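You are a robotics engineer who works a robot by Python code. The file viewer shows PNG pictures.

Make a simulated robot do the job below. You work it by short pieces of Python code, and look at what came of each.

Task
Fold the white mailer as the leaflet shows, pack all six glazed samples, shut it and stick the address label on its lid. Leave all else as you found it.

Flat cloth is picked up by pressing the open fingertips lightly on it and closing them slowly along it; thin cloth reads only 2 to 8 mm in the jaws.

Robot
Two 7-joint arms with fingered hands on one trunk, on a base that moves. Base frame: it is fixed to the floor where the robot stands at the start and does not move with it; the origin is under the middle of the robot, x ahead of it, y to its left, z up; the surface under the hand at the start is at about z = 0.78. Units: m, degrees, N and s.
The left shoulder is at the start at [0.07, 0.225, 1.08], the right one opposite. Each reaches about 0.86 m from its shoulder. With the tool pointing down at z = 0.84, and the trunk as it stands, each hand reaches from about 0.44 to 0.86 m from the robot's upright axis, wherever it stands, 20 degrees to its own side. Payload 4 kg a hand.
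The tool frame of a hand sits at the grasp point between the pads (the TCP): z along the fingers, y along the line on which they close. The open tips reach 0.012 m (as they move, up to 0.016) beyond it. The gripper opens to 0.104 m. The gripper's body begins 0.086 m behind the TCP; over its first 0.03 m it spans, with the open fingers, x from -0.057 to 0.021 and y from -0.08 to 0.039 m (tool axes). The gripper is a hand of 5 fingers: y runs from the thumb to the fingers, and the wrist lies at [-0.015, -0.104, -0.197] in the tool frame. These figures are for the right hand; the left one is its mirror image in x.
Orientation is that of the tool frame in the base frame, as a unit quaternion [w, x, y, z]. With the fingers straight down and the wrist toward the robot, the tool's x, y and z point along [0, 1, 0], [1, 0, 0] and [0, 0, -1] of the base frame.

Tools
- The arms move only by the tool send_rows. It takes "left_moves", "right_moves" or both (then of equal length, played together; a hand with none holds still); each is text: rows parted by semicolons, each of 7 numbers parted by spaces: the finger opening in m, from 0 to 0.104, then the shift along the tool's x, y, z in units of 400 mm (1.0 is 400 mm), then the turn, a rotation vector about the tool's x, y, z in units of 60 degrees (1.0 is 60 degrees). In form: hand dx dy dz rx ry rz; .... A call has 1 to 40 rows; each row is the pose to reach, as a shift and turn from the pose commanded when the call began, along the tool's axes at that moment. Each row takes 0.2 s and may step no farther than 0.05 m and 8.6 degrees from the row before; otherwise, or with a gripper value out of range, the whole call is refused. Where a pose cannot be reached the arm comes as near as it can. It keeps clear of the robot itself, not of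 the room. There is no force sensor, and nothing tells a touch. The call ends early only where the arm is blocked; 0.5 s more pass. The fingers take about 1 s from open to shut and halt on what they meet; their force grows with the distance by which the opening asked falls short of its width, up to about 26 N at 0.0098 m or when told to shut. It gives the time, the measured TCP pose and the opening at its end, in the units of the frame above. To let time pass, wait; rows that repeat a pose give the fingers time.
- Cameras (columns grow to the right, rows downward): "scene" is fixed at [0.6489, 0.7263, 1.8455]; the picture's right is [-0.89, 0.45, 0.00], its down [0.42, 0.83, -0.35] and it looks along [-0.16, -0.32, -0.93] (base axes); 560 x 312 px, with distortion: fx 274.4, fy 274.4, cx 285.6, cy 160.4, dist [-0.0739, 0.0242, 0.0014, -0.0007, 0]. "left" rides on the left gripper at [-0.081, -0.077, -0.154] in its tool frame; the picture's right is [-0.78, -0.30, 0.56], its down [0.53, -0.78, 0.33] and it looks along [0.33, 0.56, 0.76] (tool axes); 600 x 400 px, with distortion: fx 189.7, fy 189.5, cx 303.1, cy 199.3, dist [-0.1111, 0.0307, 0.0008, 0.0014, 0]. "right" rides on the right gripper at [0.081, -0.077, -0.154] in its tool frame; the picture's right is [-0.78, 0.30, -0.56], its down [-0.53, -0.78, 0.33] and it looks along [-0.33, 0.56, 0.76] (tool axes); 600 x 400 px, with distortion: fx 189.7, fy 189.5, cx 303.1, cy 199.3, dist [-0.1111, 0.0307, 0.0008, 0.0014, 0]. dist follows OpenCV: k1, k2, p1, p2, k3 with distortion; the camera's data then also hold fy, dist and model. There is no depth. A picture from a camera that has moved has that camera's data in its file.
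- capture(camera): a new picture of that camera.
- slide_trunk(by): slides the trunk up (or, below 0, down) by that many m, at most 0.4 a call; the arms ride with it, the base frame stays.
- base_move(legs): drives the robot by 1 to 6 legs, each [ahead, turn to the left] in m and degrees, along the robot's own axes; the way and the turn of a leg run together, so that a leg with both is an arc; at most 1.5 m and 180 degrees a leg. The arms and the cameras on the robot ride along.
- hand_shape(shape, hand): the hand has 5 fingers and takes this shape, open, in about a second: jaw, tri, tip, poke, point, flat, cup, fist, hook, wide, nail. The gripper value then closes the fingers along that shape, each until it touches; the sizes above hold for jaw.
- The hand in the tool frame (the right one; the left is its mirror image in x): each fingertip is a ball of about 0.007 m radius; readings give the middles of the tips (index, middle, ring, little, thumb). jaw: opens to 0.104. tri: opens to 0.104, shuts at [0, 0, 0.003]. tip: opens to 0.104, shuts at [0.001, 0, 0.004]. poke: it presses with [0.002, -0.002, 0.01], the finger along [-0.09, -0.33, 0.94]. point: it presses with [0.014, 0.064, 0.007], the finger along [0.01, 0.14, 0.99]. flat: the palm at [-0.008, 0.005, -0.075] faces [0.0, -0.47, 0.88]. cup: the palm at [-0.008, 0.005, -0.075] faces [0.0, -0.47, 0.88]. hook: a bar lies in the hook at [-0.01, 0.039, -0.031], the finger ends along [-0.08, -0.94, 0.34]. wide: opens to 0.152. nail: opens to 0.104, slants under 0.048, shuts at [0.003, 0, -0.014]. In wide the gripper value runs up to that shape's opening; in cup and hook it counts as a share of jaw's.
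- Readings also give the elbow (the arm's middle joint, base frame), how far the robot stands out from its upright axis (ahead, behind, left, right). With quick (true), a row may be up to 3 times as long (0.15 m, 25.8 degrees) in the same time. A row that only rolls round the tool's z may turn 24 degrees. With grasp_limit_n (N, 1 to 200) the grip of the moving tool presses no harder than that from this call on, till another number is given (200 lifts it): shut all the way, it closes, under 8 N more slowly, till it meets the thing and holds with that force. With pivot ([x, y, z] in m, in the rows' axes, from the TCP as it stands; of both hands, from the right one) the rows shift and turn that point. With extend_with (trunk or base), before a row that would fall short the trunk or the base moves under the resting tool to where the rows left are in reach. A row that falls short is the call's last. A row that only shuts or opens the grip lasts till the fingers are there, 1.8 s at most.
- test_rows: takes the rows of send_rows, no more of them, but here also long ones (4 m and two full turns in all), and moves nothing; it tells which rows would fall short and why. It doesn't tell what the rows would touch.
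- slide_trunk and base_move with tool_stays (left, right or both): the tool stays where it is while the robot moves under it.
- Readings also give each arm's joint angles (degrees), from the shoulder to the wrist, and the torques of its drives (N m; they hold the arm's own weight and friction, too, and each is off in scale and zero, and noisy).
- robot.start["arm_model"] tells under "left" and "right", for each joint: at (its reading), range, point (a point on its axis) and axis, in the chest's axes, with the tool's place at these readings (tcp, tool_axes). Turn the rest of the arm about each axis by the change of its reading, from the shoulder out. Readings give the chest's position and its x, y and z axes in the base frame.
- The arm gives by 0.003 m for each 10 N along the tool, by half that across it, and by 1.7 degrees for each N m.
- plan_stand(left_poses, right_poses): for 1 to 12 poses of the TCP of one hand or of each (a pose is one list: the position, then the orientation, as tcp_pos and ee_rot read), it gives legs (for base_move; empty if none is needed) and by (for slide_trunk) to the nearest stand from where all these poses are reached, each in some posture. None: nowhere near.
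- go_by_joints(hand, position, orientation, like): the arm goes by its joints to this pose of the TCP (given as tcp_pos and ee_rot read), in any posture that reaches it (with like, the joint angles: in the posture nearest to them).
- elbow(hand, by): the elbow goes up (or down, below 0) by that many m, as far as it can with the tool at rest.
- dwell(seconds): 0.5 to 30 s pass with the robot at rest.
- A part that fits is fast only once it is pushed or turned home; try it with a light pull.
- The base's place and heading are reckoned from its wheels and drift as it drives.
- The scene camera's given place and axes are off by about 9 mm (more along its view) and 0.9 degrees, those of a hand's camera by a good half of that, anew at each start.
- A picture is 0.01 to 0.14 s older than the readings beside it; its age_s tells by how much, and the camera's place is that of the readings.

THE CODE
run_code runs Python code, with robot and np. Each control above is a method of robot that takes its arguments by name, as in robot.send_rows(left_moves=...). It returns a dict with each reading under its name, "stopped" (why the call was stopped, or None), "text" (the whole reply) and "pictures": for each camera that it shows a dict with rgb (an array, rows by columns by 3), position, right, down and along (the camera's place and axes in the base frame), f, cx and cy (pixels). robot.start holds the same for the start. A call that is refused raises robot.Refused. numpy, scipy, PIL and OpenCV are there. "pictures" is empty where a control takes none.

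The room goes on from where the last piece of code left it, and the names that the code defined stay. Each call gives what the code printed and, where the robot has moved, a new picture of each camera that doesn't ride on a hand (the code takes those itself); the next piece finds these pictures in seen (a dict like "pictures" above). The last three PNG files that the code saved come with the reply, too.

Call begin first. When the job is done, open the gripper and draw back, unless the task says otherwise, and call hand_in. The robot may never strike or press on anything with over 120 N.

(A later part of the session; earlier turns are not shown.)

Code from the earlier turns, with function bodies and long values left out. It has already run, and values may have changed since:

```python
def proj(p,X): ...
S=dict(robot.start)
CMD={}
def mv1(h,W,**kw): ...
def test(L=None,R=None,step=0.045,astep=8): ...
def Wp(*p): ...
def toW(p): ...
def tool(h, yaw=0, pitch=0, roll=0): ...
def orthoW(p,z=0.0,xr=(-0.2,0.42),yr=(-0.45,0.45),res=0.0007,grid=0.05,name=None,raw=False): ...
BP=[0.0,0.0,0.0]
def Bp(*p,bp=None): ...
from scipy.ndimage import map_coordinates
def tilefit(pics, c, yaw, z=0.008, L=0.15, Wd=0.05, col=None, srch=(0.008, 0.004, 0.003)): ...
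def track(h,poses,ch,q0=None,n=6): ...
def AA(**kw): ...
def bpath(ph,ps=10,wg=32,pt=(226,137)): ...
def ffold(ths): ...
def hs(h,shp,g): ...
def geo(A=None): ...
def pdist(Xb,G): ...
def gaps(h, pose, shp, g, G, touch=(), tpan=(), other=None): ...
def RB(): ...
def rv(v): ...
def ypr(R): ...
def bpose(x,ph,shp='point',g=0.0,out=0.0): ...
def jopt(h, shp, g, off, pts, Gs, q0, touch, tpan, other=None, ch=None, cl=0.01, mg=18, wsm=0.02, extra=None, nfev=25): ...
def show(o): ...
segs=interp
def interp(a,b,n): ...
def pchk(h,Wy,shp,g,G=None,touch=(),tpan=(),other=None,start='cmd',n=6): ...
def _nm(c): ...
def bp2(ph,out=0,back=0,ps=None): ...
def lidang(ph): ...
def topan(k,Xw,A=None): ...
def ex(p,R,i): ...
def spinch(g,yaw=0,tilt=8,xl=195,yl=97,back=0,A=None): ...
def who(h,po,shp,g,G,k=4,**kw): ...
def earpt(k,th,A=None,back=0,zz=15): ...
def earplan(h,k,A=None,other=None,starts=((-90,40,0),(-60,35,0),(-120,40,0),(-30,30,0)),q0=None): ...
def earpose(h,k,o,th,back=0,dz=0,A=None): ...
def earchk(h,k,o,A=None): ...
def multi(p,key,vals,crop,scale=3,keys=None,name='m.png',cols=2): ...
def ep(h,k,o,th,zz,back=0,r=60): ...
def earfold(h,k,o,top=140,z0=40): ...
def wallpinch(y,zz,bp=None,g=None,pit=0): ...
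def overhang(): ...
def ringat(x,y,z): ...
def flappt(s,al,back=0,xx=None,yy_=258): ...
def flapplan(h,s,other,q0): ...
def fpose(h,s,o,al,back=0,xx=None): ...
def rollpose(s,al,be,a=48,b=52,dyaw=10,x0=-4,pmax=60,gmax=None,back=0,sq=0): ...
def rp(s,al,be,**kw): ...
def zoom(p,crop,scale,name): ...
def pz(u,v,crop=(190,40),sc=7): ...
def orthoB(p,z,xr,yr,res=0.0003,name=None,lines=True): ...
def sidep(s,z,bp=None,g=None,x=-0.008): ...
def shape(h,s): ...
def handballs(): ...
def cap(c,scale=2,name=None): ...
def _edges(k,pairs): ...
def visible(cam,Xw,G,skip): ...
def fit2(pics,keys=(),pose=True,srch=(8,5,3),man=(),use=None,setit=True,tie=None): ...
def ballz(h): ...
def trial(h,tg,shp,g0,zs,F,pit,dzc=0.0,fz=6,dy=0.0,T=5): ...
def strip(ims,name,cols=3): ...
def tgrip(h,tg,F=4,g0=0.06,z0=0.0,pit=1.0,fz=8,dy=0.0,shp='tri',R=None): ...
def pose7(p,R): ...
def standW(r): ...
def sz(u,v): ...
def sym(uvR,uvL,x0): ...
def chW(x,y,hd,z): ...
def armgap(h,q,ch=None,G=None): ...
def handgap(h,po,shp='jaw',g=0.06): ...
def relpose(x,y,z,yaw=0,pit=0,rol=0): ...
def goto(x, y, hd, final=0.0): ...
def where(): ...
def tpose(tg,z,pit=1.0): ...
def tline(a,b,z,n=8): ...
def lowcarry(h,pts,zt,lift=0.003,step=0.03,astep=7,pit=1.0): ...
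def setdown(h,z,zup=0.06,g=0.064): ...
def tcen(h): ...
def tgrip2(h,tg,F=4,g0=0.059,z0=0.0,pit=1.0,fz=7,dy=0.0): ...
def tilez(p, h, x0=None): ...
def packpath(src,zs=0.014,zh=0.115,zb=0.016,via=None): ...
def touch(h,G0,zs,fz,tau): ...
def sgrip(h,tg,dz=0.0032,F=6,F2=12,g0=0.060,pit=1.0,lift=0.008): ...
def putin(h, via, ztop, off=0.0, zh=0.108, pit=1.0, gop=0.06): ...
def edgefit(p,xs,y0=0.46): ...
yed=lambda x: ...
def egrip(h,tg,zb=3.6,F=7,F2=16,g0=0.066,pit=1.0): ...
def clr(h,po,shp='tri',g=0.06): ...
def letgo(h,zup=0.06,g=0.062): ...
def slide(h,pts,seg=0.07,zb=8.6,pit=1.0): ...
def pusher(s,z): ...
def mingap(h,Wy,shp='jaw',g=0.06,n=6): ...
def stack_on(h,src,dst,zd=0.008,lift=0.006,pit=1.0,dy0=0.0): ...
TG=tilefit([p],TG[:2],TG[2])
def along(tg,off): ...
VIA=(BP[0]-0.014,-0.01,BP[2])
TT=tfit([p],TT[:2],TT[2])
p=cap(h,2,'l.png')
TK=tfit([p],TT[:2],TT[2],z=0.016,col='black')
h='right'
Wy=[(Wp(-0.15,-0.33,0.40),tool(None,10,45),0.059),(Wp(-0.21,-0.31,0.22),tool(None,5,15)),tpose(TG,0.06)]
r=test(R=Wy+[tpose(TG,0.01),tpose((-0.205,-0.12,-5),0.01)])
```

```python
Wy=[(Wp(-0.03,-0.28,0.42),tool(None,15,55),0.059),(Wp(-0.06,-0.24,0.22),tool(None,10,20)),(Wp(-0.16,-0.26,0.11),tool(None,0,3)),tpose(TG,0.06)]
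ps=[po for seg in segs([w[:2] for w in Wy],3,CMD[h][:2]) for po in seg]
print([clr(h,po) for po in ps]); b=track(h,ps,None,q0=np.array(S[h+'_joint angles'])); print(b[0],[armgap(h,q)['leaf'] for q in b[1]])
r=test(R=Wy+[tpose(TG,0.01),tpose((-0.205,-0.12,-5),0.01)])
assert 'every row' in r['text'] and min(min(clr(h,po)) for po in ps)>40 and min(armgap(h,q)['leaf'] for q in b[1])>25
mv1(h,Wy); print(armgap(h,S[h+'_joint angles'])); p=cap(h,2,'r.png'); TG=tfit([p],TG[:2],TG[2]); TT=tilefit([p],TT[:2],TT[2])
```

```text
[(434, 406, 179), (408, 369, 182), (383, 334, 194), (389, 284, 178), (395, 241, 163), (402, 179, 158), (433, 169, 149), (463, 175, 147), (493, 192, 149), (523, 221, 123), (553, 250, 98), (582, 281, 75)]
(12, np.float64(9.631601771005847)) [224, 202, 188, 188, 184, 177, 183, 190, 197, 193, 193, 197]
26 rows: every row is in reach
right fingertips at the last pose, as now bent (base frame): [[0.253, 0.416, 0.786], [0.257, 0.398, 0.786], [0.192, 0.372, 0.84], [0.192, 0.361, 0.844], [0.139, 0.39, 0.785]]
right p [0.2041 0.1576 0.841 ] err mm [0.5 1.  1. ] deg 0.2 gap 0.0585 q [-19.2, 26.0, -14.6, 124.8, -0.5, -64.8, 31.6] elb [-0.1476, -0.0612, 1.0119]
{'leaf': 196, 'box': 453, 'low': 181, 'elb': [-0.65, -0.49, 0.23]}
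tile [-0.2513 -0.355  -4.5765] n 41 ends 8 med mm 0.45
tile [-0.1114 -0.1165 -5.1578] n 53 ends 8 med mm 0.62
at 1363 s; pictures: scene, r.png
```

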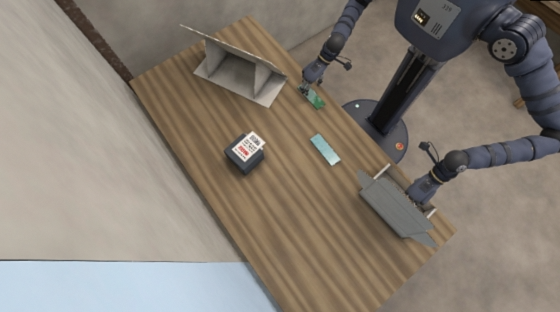

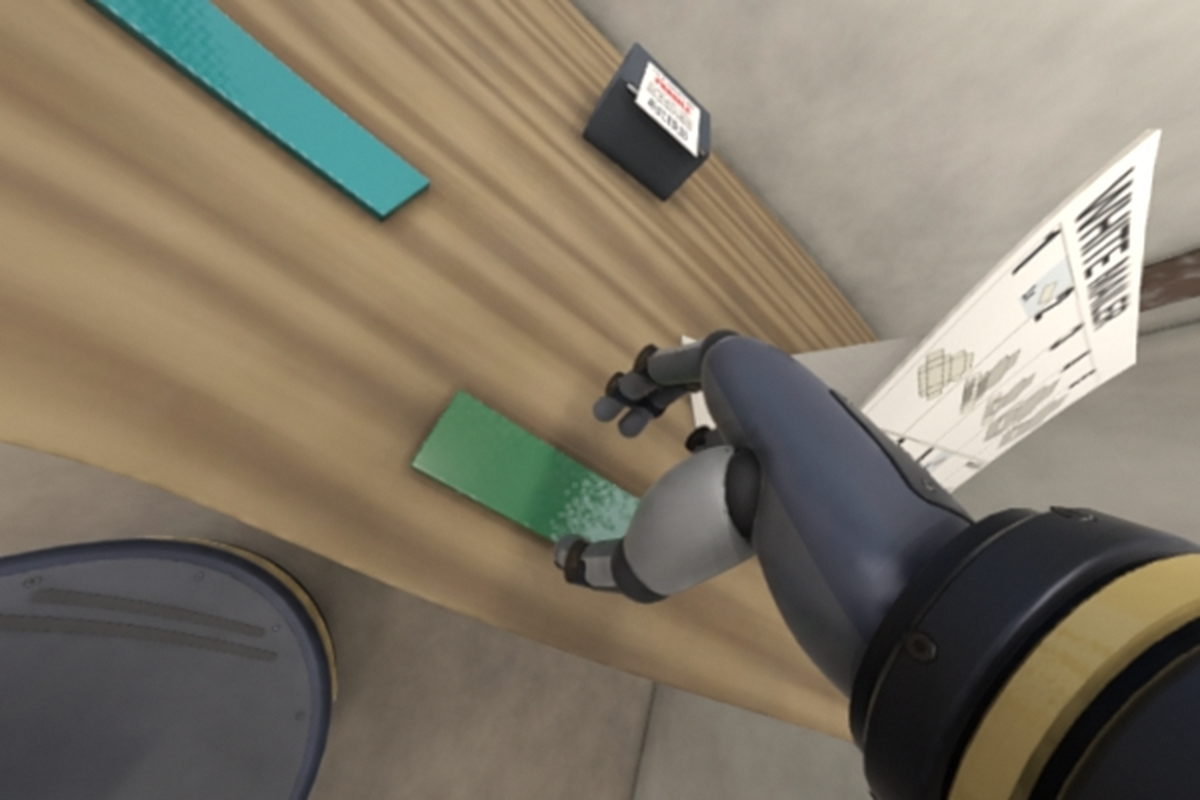

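```python
G0,zt,tau=tgrip2(h,TG); assert 0.04<S[h+'_finger_gap']<0.047
ok=slide(h,[(-0.21,-0.125,-5.5)],seg=0.06); letgo(h,0.05,0.062)
mv1(h,[tpose((-0.23,-0.37,5),0.10)],quiet=True); print(clr(h,CMD[h][:2]))
h='left'
Wy=[(*tpose(VIA,0.108),0.059),tpose(TT,0.05)]; assert mingap(h,Wy)>0.012
mv1(h,Wy,quiet=True); p=cap(h,2,'l.png'); TT=tfit([p],TT[:2],TT[2]); TG=tfit([p],(-0.213,-0.125),-5.5,srch=(0.012,0.005,0.003))
```

```text
z 0.009 F [-1.5 -0.4  8.2] gap 0.0584 balls [9.5 9.3 9.3]
  closed 0.0462 balls [8.9 8.2 8.1] F [-1.7  0.6  6.3] [[0.0086, 0.025, 0.0028], [-0.0091, 0.026, 0.0036], [-0.0256, -0.007, -0.0609], [-0.0361, -0.0066, -0.0659], [-0.0002, -0.0367, 0.003]]
[(11.0, [9.0, 9.2, 9.0], 0.0444), (10.6, [8.8, 8.9, 8.7], 0.0443), (10.5, [8.9, 9.0, 9.4], 0.0444), (10.1, [8.6, 8.1, 8.4], 0.0446)]
(554, 266, 58)
tile [-0.1135 -0.1172 -5.2638] n 42 ends 8 med mm 0.23
tile [-0.2117 -0.1251 -5.9306] n 25 ends 0 med mm 0.16
at 1381 s; pictures: scene, l.png
```

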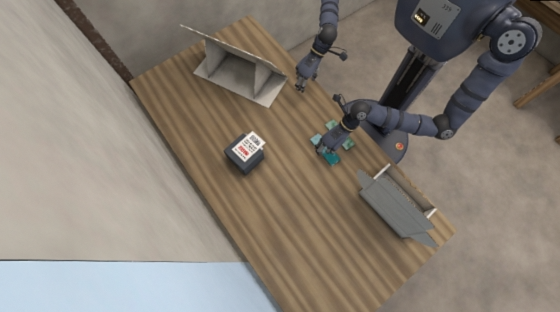

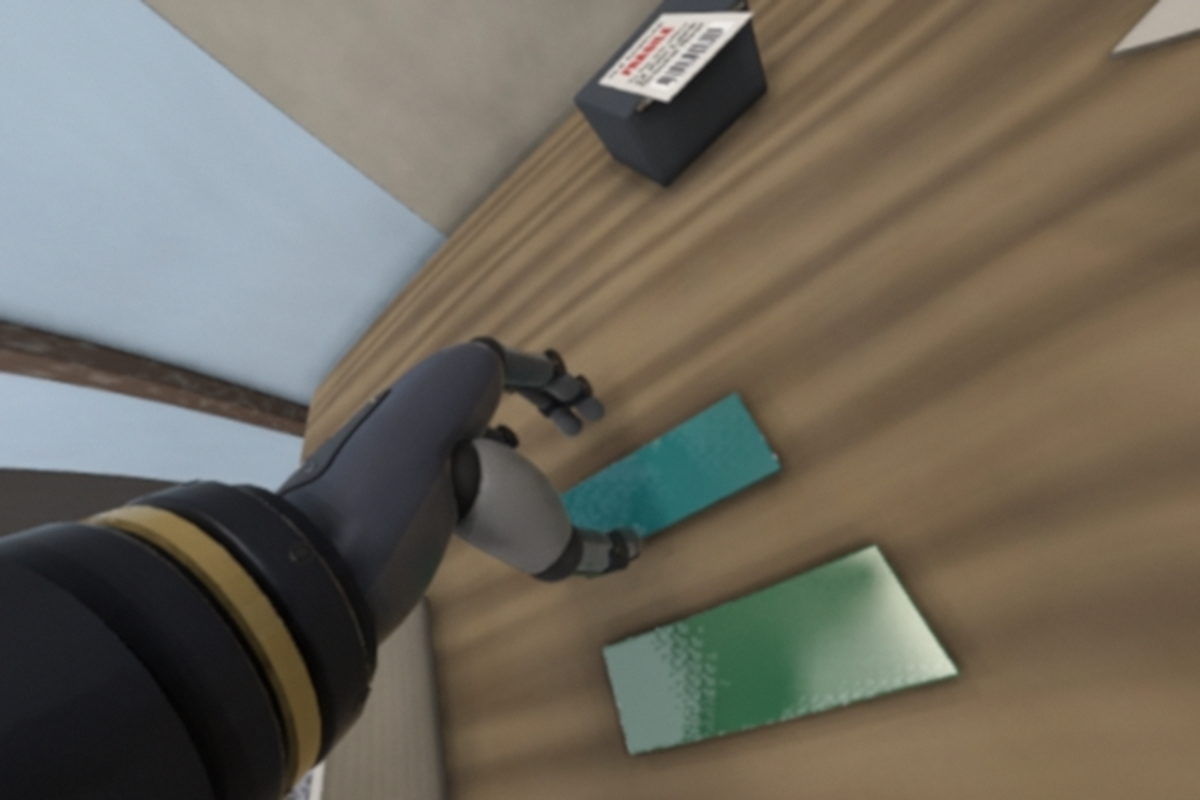

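```python
r=test(L=[tpose(TT,0.025),tpose(TG,0.025),tpose(TG,0.01),tpose(TG,0.05)]); assert 'every row' in r['text']
ok=stack_on(h,TT,TG)
p=cap(h,2,'l.png'); assert ok
TT=tfit([p],TG[:2],TG[2],z=0.016)
zg=sgrip(h,TT,lift=0.009)
```

```text
6 rows: every row is in reach
left fingertips at the last pose, as now bent (base frame): [[0.229, 0.388, 0.828], [0.227, 0.405, 0.828], [0.18, 0.415, 0.887], [0.177, 0.426, 0.893], [0.153, 0.386, 0.828]]
z 0.006 F [-0.1  0.7  8. ] gap 0.0592 balls [7.9 6.6 7.5]
  closed 0.0449 balls [6.7 7.  7.6] F [-1.1  0.5  8.7] [[-0.0081, 0.0244, 0.0044], [0.0085, 0.0241, 0.004], [0.0251, -0.007, -0.0581], [0.0364, -0.0081, -0.0654], [0.0016, -0.038, 0.0028]]
on stack gap 0.0436 [16.4 16.1 17.3] dy -0.006874999999999999 -0.0060999999999999995
tile [-0.2114 -0.1275 -5.9173] n 34 ends 8 med mm 0.41
touch 0.0065 [7.9 7.5 8.3] [ 2.5 -0.9  3.7]
open balls [12.  11.6 11.8] F [ 2.2 -1.2 -4.4]
closed 0.0454 [12.3 12.  12.6] [[-0.0087, 0.0293, 0.0037], [0.0077, 0.0302, 0.004], [0.0002, -0.031, 0.0026]]
lifted 0.0438 [20.3 19.5 20.6] [ 1.1 -0.4 -3.1]
at 1403 s; pictures: scene, l.png, st.png
```

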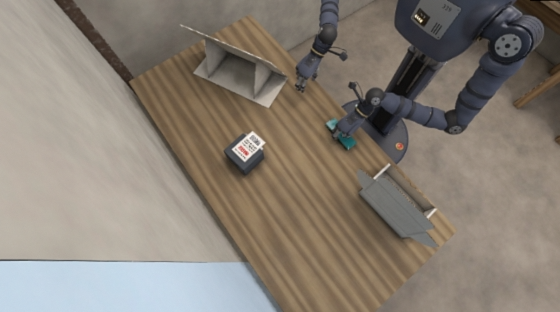

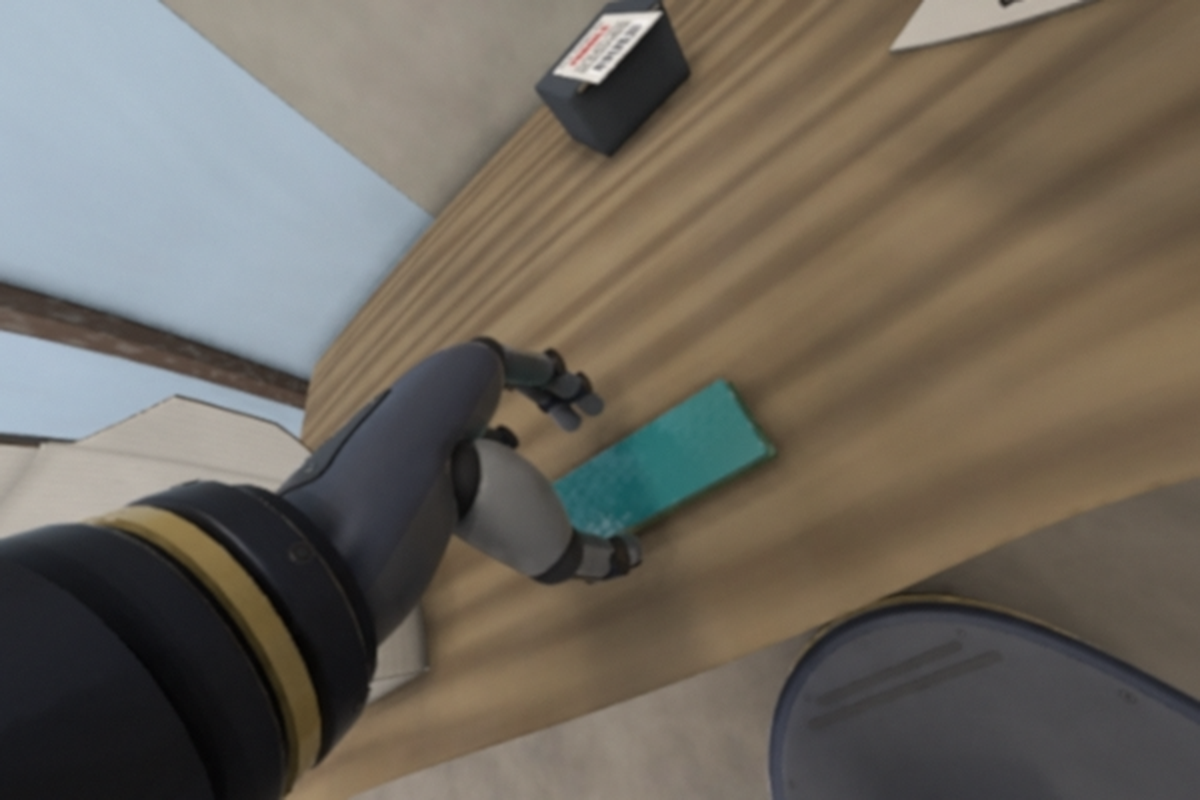

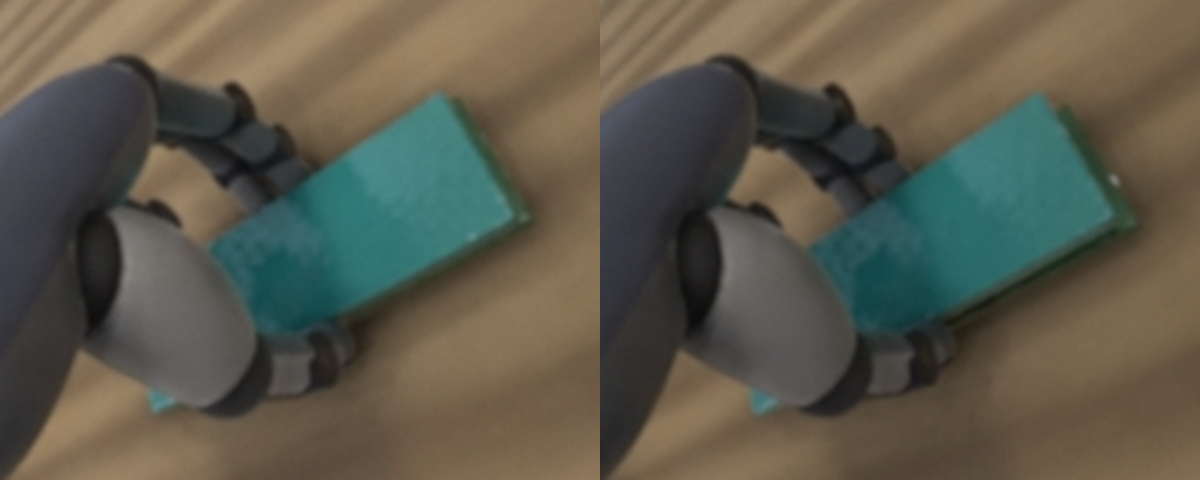

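```python
putin(h,VIA,0.032,off=-0.002)
Wy=[(*tpose(VIA,0.108),0.059),tpose(TG,0.05)]; assert mingap(h,Wy)>0.012
mv1(h,Wy,quiet=True); p=cap(h,0); TG=tfit([p],TG[:2]-[0,0.004],TG[2])
def edgefitx(p,ys,x0=-0.305):
    im=p['rgb'].astype(float); o=[]
    for y_ in ys:
        t=np.arange(x0-0.015,x0+0.015,0.0002); uv=proj(p,Wp(np.c_[t,np.full(len(t),y_),np.zeros(len(t))]))
        if not np.isfinite(uv).all() or (uv<1).any() or (uv>[598,398]).any(): continue
        v=np.stack([map_coordinates(im[:,:,k],[uv[:,1],uv[:,0]],order=1) for k in range(3)],1); w=(v[:,0]-v[:,2])/v.sum(1)
        th=0.5*(w[:15].mean()+w[-15:].mean()); i=np.where(w>th)[0].min(); o.append((round(float(y_),3),round(float(t[i]),4),round(float(w[-15:].mean()-w[:15].mean()),2)))
    return o
print(edgefitx(p,np.arange(-0.26,0.08,0.03)))
```

```text
at via 0.0438
in box 0.0435 [47.4 46.5 47.5]
down 0.005 [37.8 37.  37.9] [-0.9  2.1  7.3] 0.0434
tile [-0.2116 -0.1282 -5.7944] n 38 ends 8 med mm 0.39
[(-0.26, -0.3198, -0.0), (-0.23, -0.3184, 0.01), (-0.2, -0.32, -0.02), (-0.17, -0.3154, 0.05), (-0.14, -0.3142, 0.09), (-0.11, -0.312, 0.06), (-0.08, -0.31, 0.06), (-0.05, -0.308, 0.07), (-0.02, -0.3062, 0.08), (0.01, -0.3042, 0.09), (0.04, -0.3024, 0.08), (0.07, -0.301, 0.08)]
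at 1419 s; pictures: scene, st.png, l.png
```

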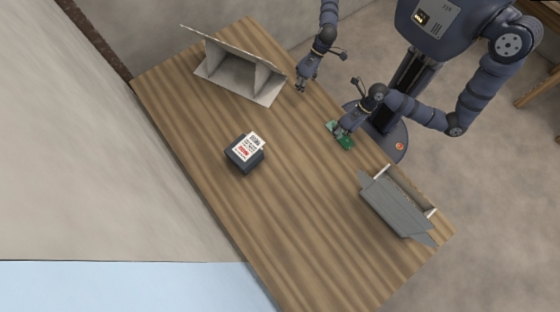

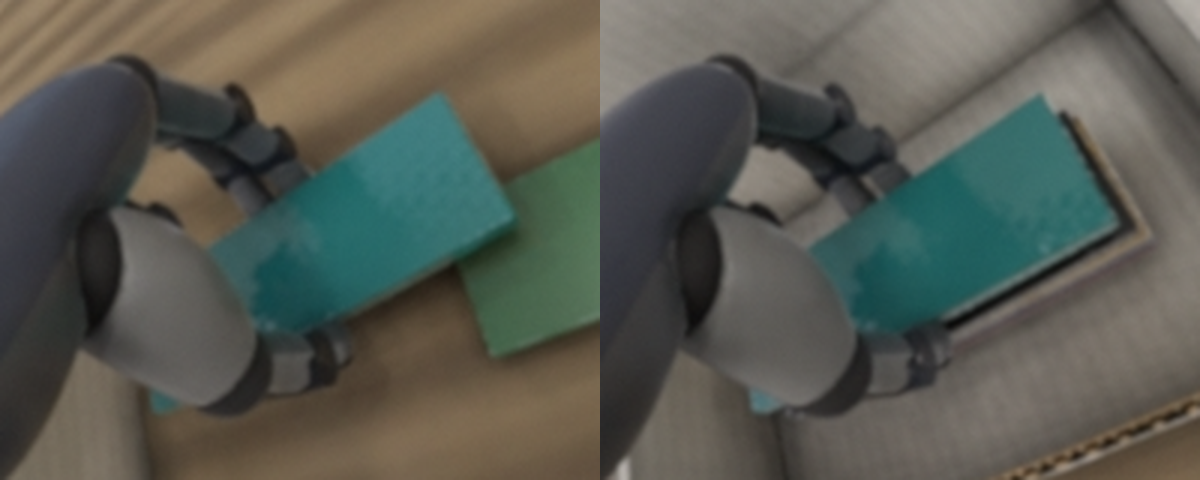

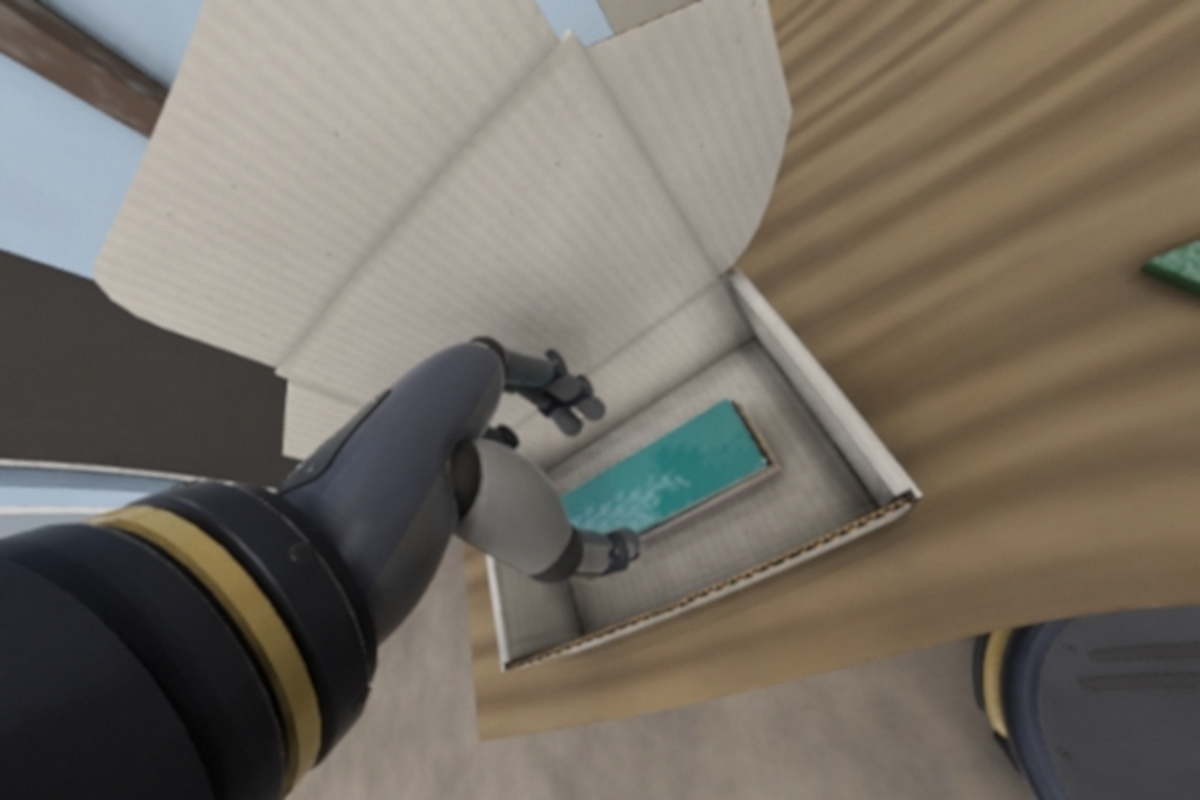

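```python
xed=lambda y:-0.305+0.062*y
EG=(xed(-0.06)+0.013,-0.055,-93.5)
Wy=[tpose(TG,0.012),tpose((-0.225,-0.075,-85),0.012),tpose(EG,0.012),tpose(along(EG,-0.031),0.008),tpose((-0.25,-0.06,-75),0.025),tpose((-0.178,-0.06,0),0.03),tpose((-0.178,-0.04,0),0.115),tpose((BP[0]-0.008,BP[1]-0.031,BP[2]),0.115),tpose((BP[0],BP[1]-0.031,BP[2]),0.05)]
pchk(h,Wy,'jaw',0.06); r=test(L=Wy); assert 'every row' in r['text'] and mingap(h,Wy)>0.008
G0,zt,tau=tgrip2(h,TG); assert 0.04<S[h+'_finger_gap']<0.047
ok=slide(h,[(-0.225,-0.075,-85),(-0.26,-0.055,-93.5)],seg=0.05); letgo(h,0.05,0.059)
p=cap(h,2,'l.png'); TG=tfit([p],(-0.26,-0.05),-93.5,srch=(0.012,0.005,0.003)); print(edgefitx(p,np.arange(-0.2,0.08,0.03)))
```

```text
gaps ['itip 2', 'itip 2', 'itip 2', 'mtip -0', 'mtip 0', 'itip 15', 'itip 34', 'itip 25', 'm1 24']
37 rows: every row is in reach
left fingertips at the last pose, as now bent (base frame): [[0.204, 0.715, 0.828], [0.201, 0.733, 0.828], [0.154, 0.739, 0.887], [0.149, 0.749, 0.893], [0.13, 0.707, 0.827]]
z 0.006 F [-1.4  0.9 10.4] gap 0.0592 balls [9.4 8.2 8.4]
  closed 0.046 balls [9.9 9.9 9.4] F [-3.2  0.9  9.6] [[-0.0093, 0.0272, 0.0037], [0.0087, 0.0268, 0.0036], [0.0253, -0.0065, -0.061], [0.0354, -0.0068, -0.0662], [-0.0011, -0.0362, 0.0035]]
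[(8.0, [8.0, 8.2, 7.4], 0.0448), (8.6, [7.9, 8.1, 8.7], 0.0454), (8.9, [8.7, 9.2, 9.5], 0.0454), (8.5, [7.2, 7.9, 8.6], 0.044), (9.0, [9.3, 9.3, 9.0], 0.0439)]
tile [ -0.2602  -0.0535 -93.3333] n 29 ends 0 med mm 0.32
[(-0.2, -0.32, 0.0), (-0.17, -0.32, 0.0), (-0.14, -0.3172, 0.03), (-0.11, -0.3172, 0.05), (-0.08, -0.32, -0.02), (-0.05, -0.32, -0.05), (-0.02, -0.3122, 0.09), (0.01, -0.3104, 0.08), (0.04, -0.3088, 0.08), (0.07, -0.3074, 0.06)]
at 1433 s; pictures: scene, l.png
```

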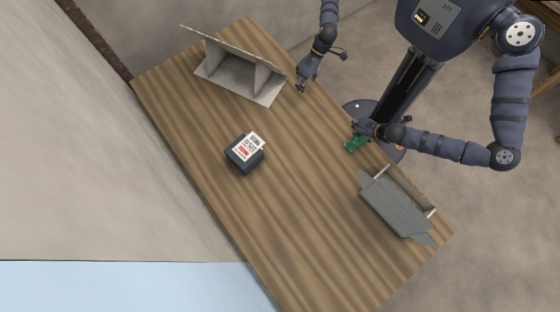

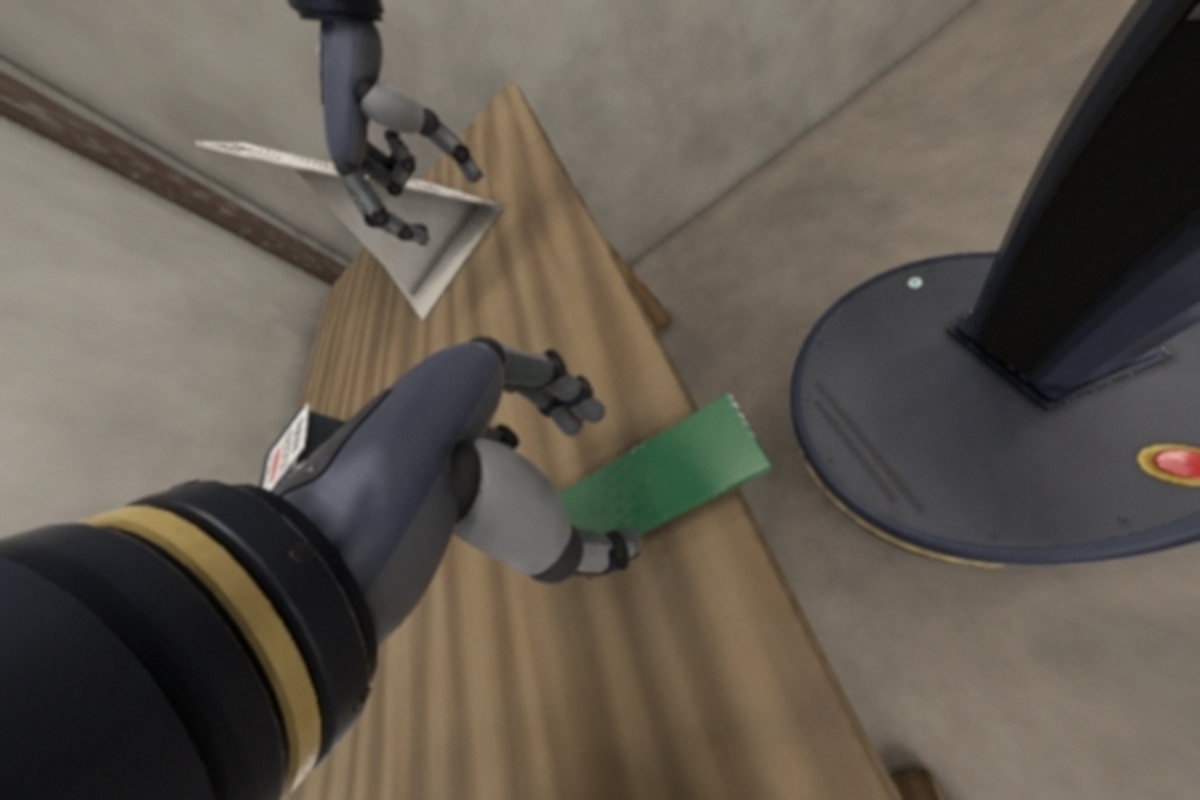

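```python
orthoW(p,0.008,(-0.37,-0.17),(-0.14,0.04),res=0.0002,grid=0.01,name='o.png'); orthoW(p,0.0,(-0.37,-0.17),(-0.14,0.04),res=0.0002,grid=0.01,name='o2.png');
```

```text
at 1433 s; pictures: o.png, o2.png
```

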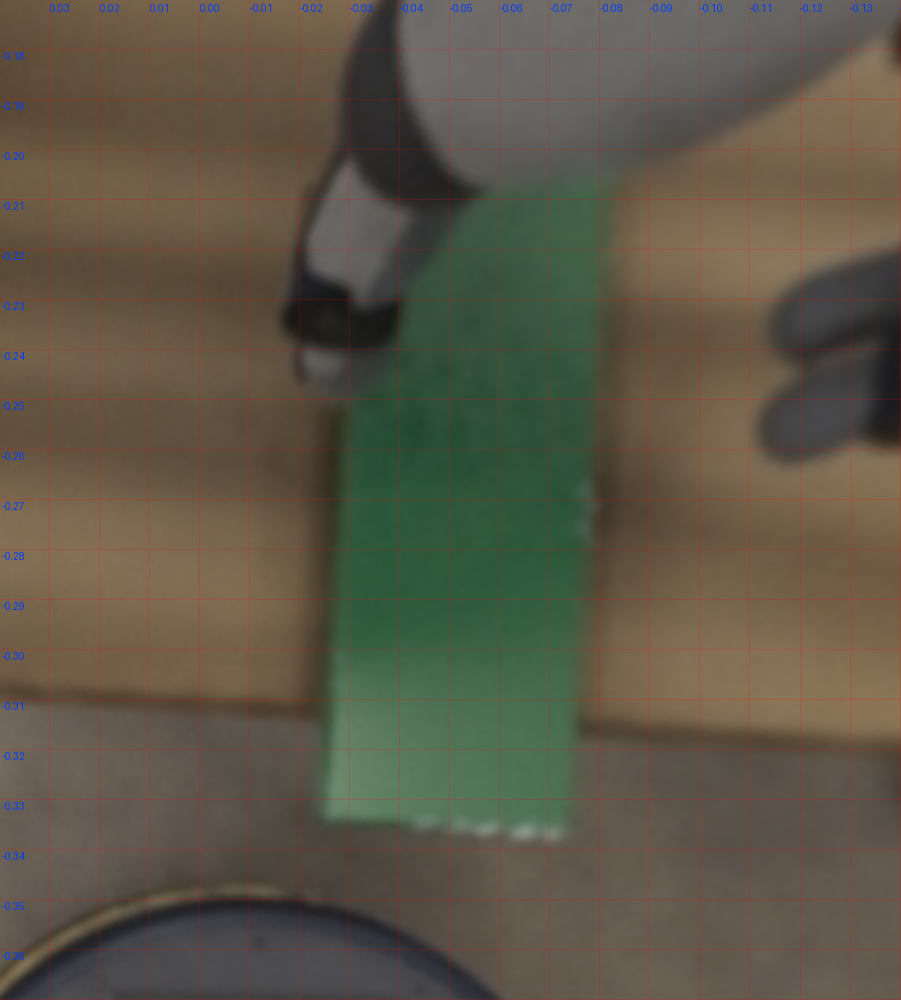

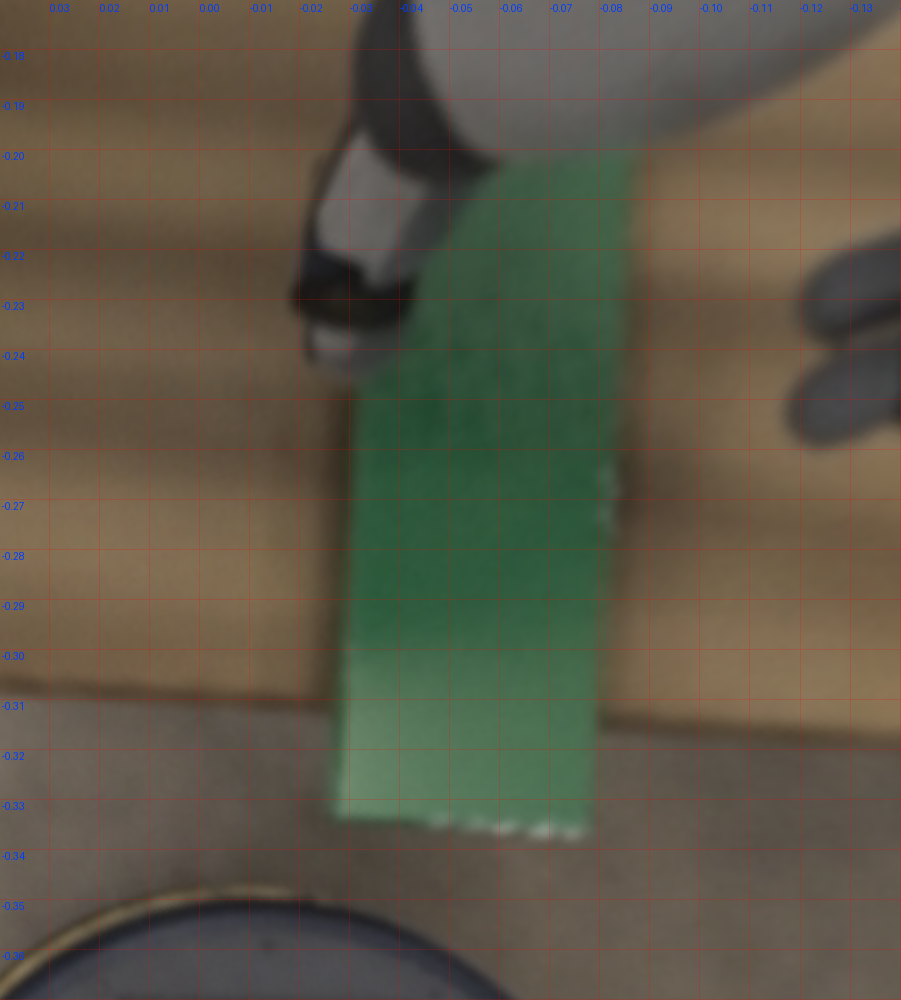

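```python
TG=np.array([-0.261,-0.0535,-93.5]); g_=along(TG,0.004)
G0,zt,tau=tgrip2(h,g_); assert 0.04<S[h+'_finger_gap']<0.047
ok=slide(h,[along(TG,0.004-0.034)],seg=0.02); letgo(h,0.05,0.066)
p=cap(h,2,'l.png'); orthoW(p,0.008,(-0.39,-0.2),(-0.14,0.04),res=0.00025,grid=0.01,name='o.png');
```

```text
z 0.0075 F [-0.4  0.9  7.3] gap 0.0582 balls [8.7 8.9 8.6]
  closed 0.0461 balls [ 7.8 10.   9.2] F [-0.   2.5  6.7] [[-0.0085, 0.0259, 0.0044], [0.0081, 0.0271, 0.0022], [0.0246, -0.0055, -0.0632], [0.0367, -0.0055, -0.0675], [-0.0005, -0.0351, 0.0025]]
[(9.5, [8.6, 8.7, 8.1], 0.0457), (9.6, [8.2, 7.9, 7.4], 0.0449)]
at 1444 s; pictures: scene, l.png, o.png
```

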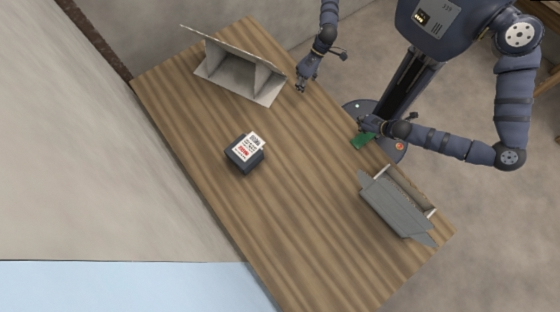

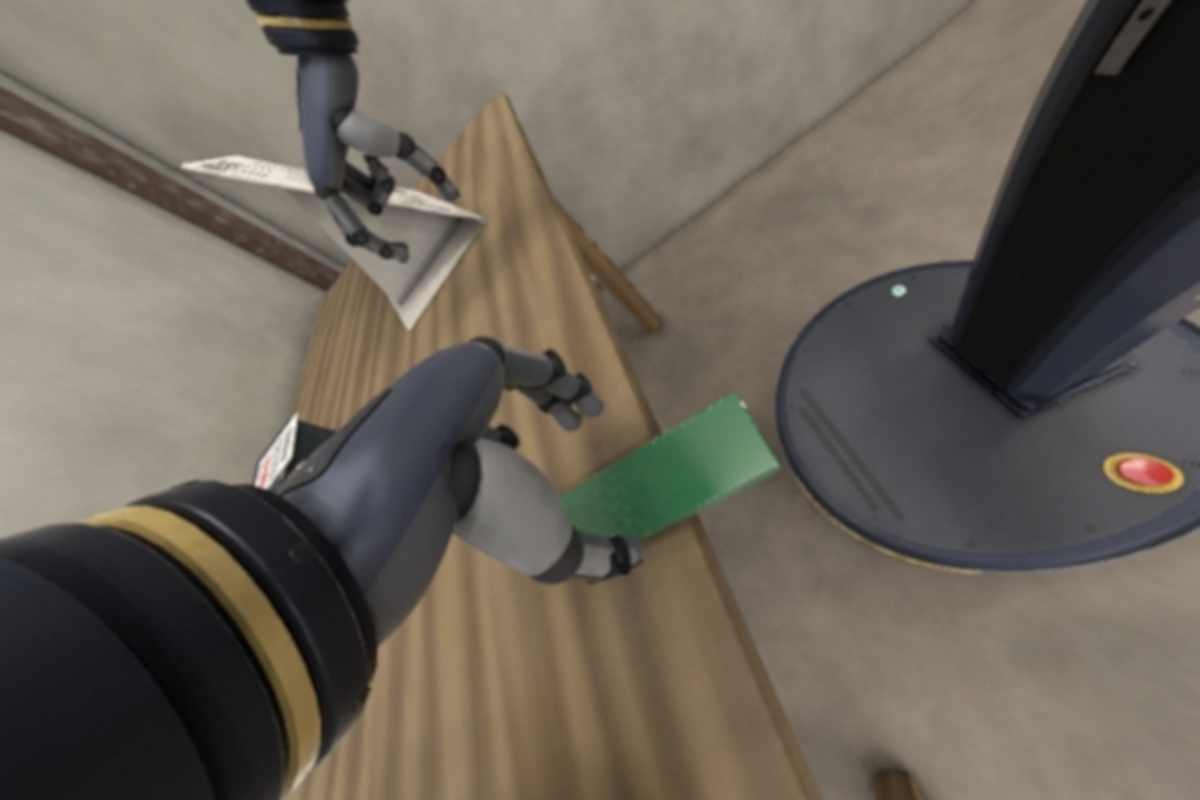

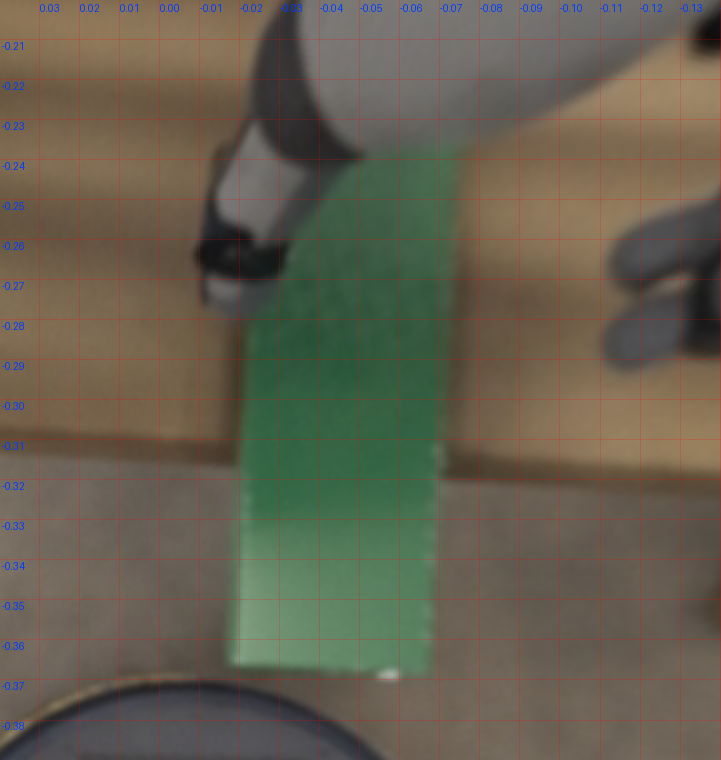

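```python
TG=np.array([-0.293,-0.0472,-93.6]); off=-0.034; tg=along(TG,off); print(tg)
z,ims=egrip(h,tg,zb=3.2,F2=18)
strip(ims,'st.png');
c=toW(Bp(0,off,0)); BC=(c[0],c[1],BP[2]); BH=(c[0]-0.008,c[1],BP[2])
Wc=[tpose((-0.27,-0.055,-80),z+0.012),tpose((-0.20,-0.07,-30),z+0.022),tpose((-0.178,-0.055,0),0.05),tpose((-0.178,-0.03,0),0.12),tpose(BH,0.12),tpose(BC,0.085),tpose(BC,0.066)]
r=test(L=[tpose(tg,z+0.009)]+Wc); pchk(h,Wc,'jaw',0.05)
```

```text
[ -0.3269  -0.0451 -93.6   ]
0.009 [6.8 7.7 7.2] [ 0.5 -0.6 -0.7]
0.005 [1.  1.9 1.4] [ 0.4 -1.5 -1.5]
0.0067 [4.5 5.4 4.9] [ 0.2 -1.2 -1. ]
0.005 [1.6 2.4 2. ] [0.6 0.7 1.9]
closed 0.0435 [3.6 3.6 3.5] [[-0.0081, 0.0282, 0.0035], [0.0092, 0.0277, 0.0035], [-0.0006, -0.0302, 0.0026]] [ 0.5 -0.5 -0.2]
23 rows: every row is in reach
left fingertips at the last pose, as now bent (base frame): [[0.197, 0.712, 0.844], [0.193, 0.728, 0.844], [0.156, 0.737, 0.912], [0.153, 0.748, 0.918], [0.138, 0.705, 0.844]]
gaps ['mtip -1', 'itip 9', 'itip 21', 'itip 51', 'itip 30', 'm1 27', 'm1 26']
at 1452 s; pictures: scene, st.png
```

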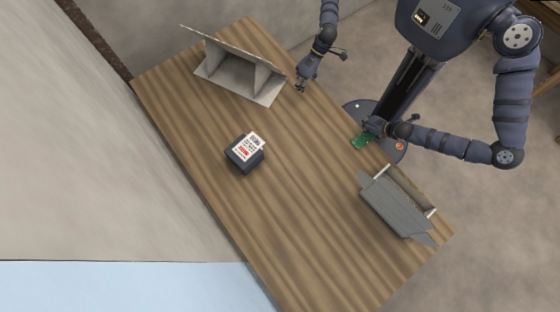

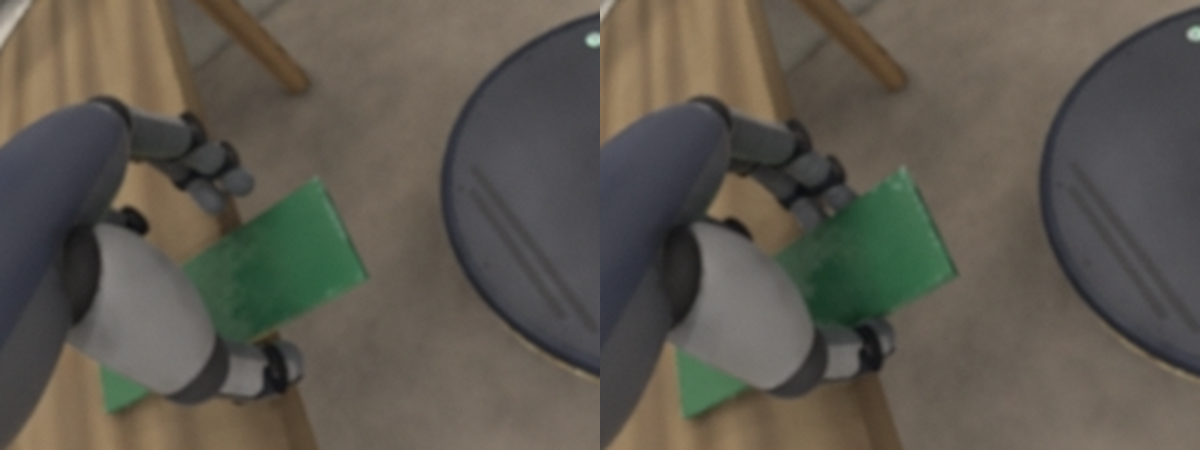

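```python
mv1(h,[tpose(tg,0.017)],step=0.004,quiet=True); print(S[h+'_finger_gap'],ballz(h)[[0,1,4]]); assert S[h+'_finger_gap']>0.041
mv1(h,[tpose((-0.27,-0.055,-80),0.02),tpose((-0.20,-0.07,-30),0.028),tpose((-0.178,-0.055,0),0.034)],step=0.025,astep=8,quiet=True); print(S[h+'_finger_gap'],ballz(h)[[0,1,4]]); ims=[ims[1],zoom(cap(h,0),(200,130,440,310),2.5,None)]
if S[h+'_finger_gap']>0.0412:
    mv1(h,[tpose((-0.178,-0.035,0),0.122),tpose(BH,0.122),tpose(BC,0.09),tpose(BC,0.064)],step=0.028,quiet=True); print('in box',S[h+'_finger_gap'],ballz(h)[[0,1,4]]); ims.append(zoom(cap(h,0),(200,130,440,310),2.5,None))
    tau=np.array(S[h+'_joint torques'])
    z,b,f=touch(h,lambda z:Wp(BC[0],BC[1],z),(0.054,0.051,0.049,0.047,0.045,0.043),3,tau); print('down',z,b,f.round(1),S[h+'_finger_gap']); ims.append(zoom(cap(h,0),(200,130,440,310),2.5,None))
    mv1(h,[(None,None,0.062)],quiet=True,grasp_limit_n=200); mv1(h,[tpose(BC,0.08),tpose(BH,0.115),tpose((BH[0]-0.01,BH[1]+0.08,BH[2]),0.125)],step=0.015,quiet=True); cap(h,2,'l.png')
strip(ims,'st.png');
```

```text
0.0413 [14.3 14.8 14.8]
0.0416 [31.7 32.2 31.7]
in box 0.0416 [62.  62.5 62. ]
down 0.045 [44.7 45.3 44.6] [0.3 0.3 4.2] 0.0416
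at 1467 s; pictures: scene, l.png, st.png
```

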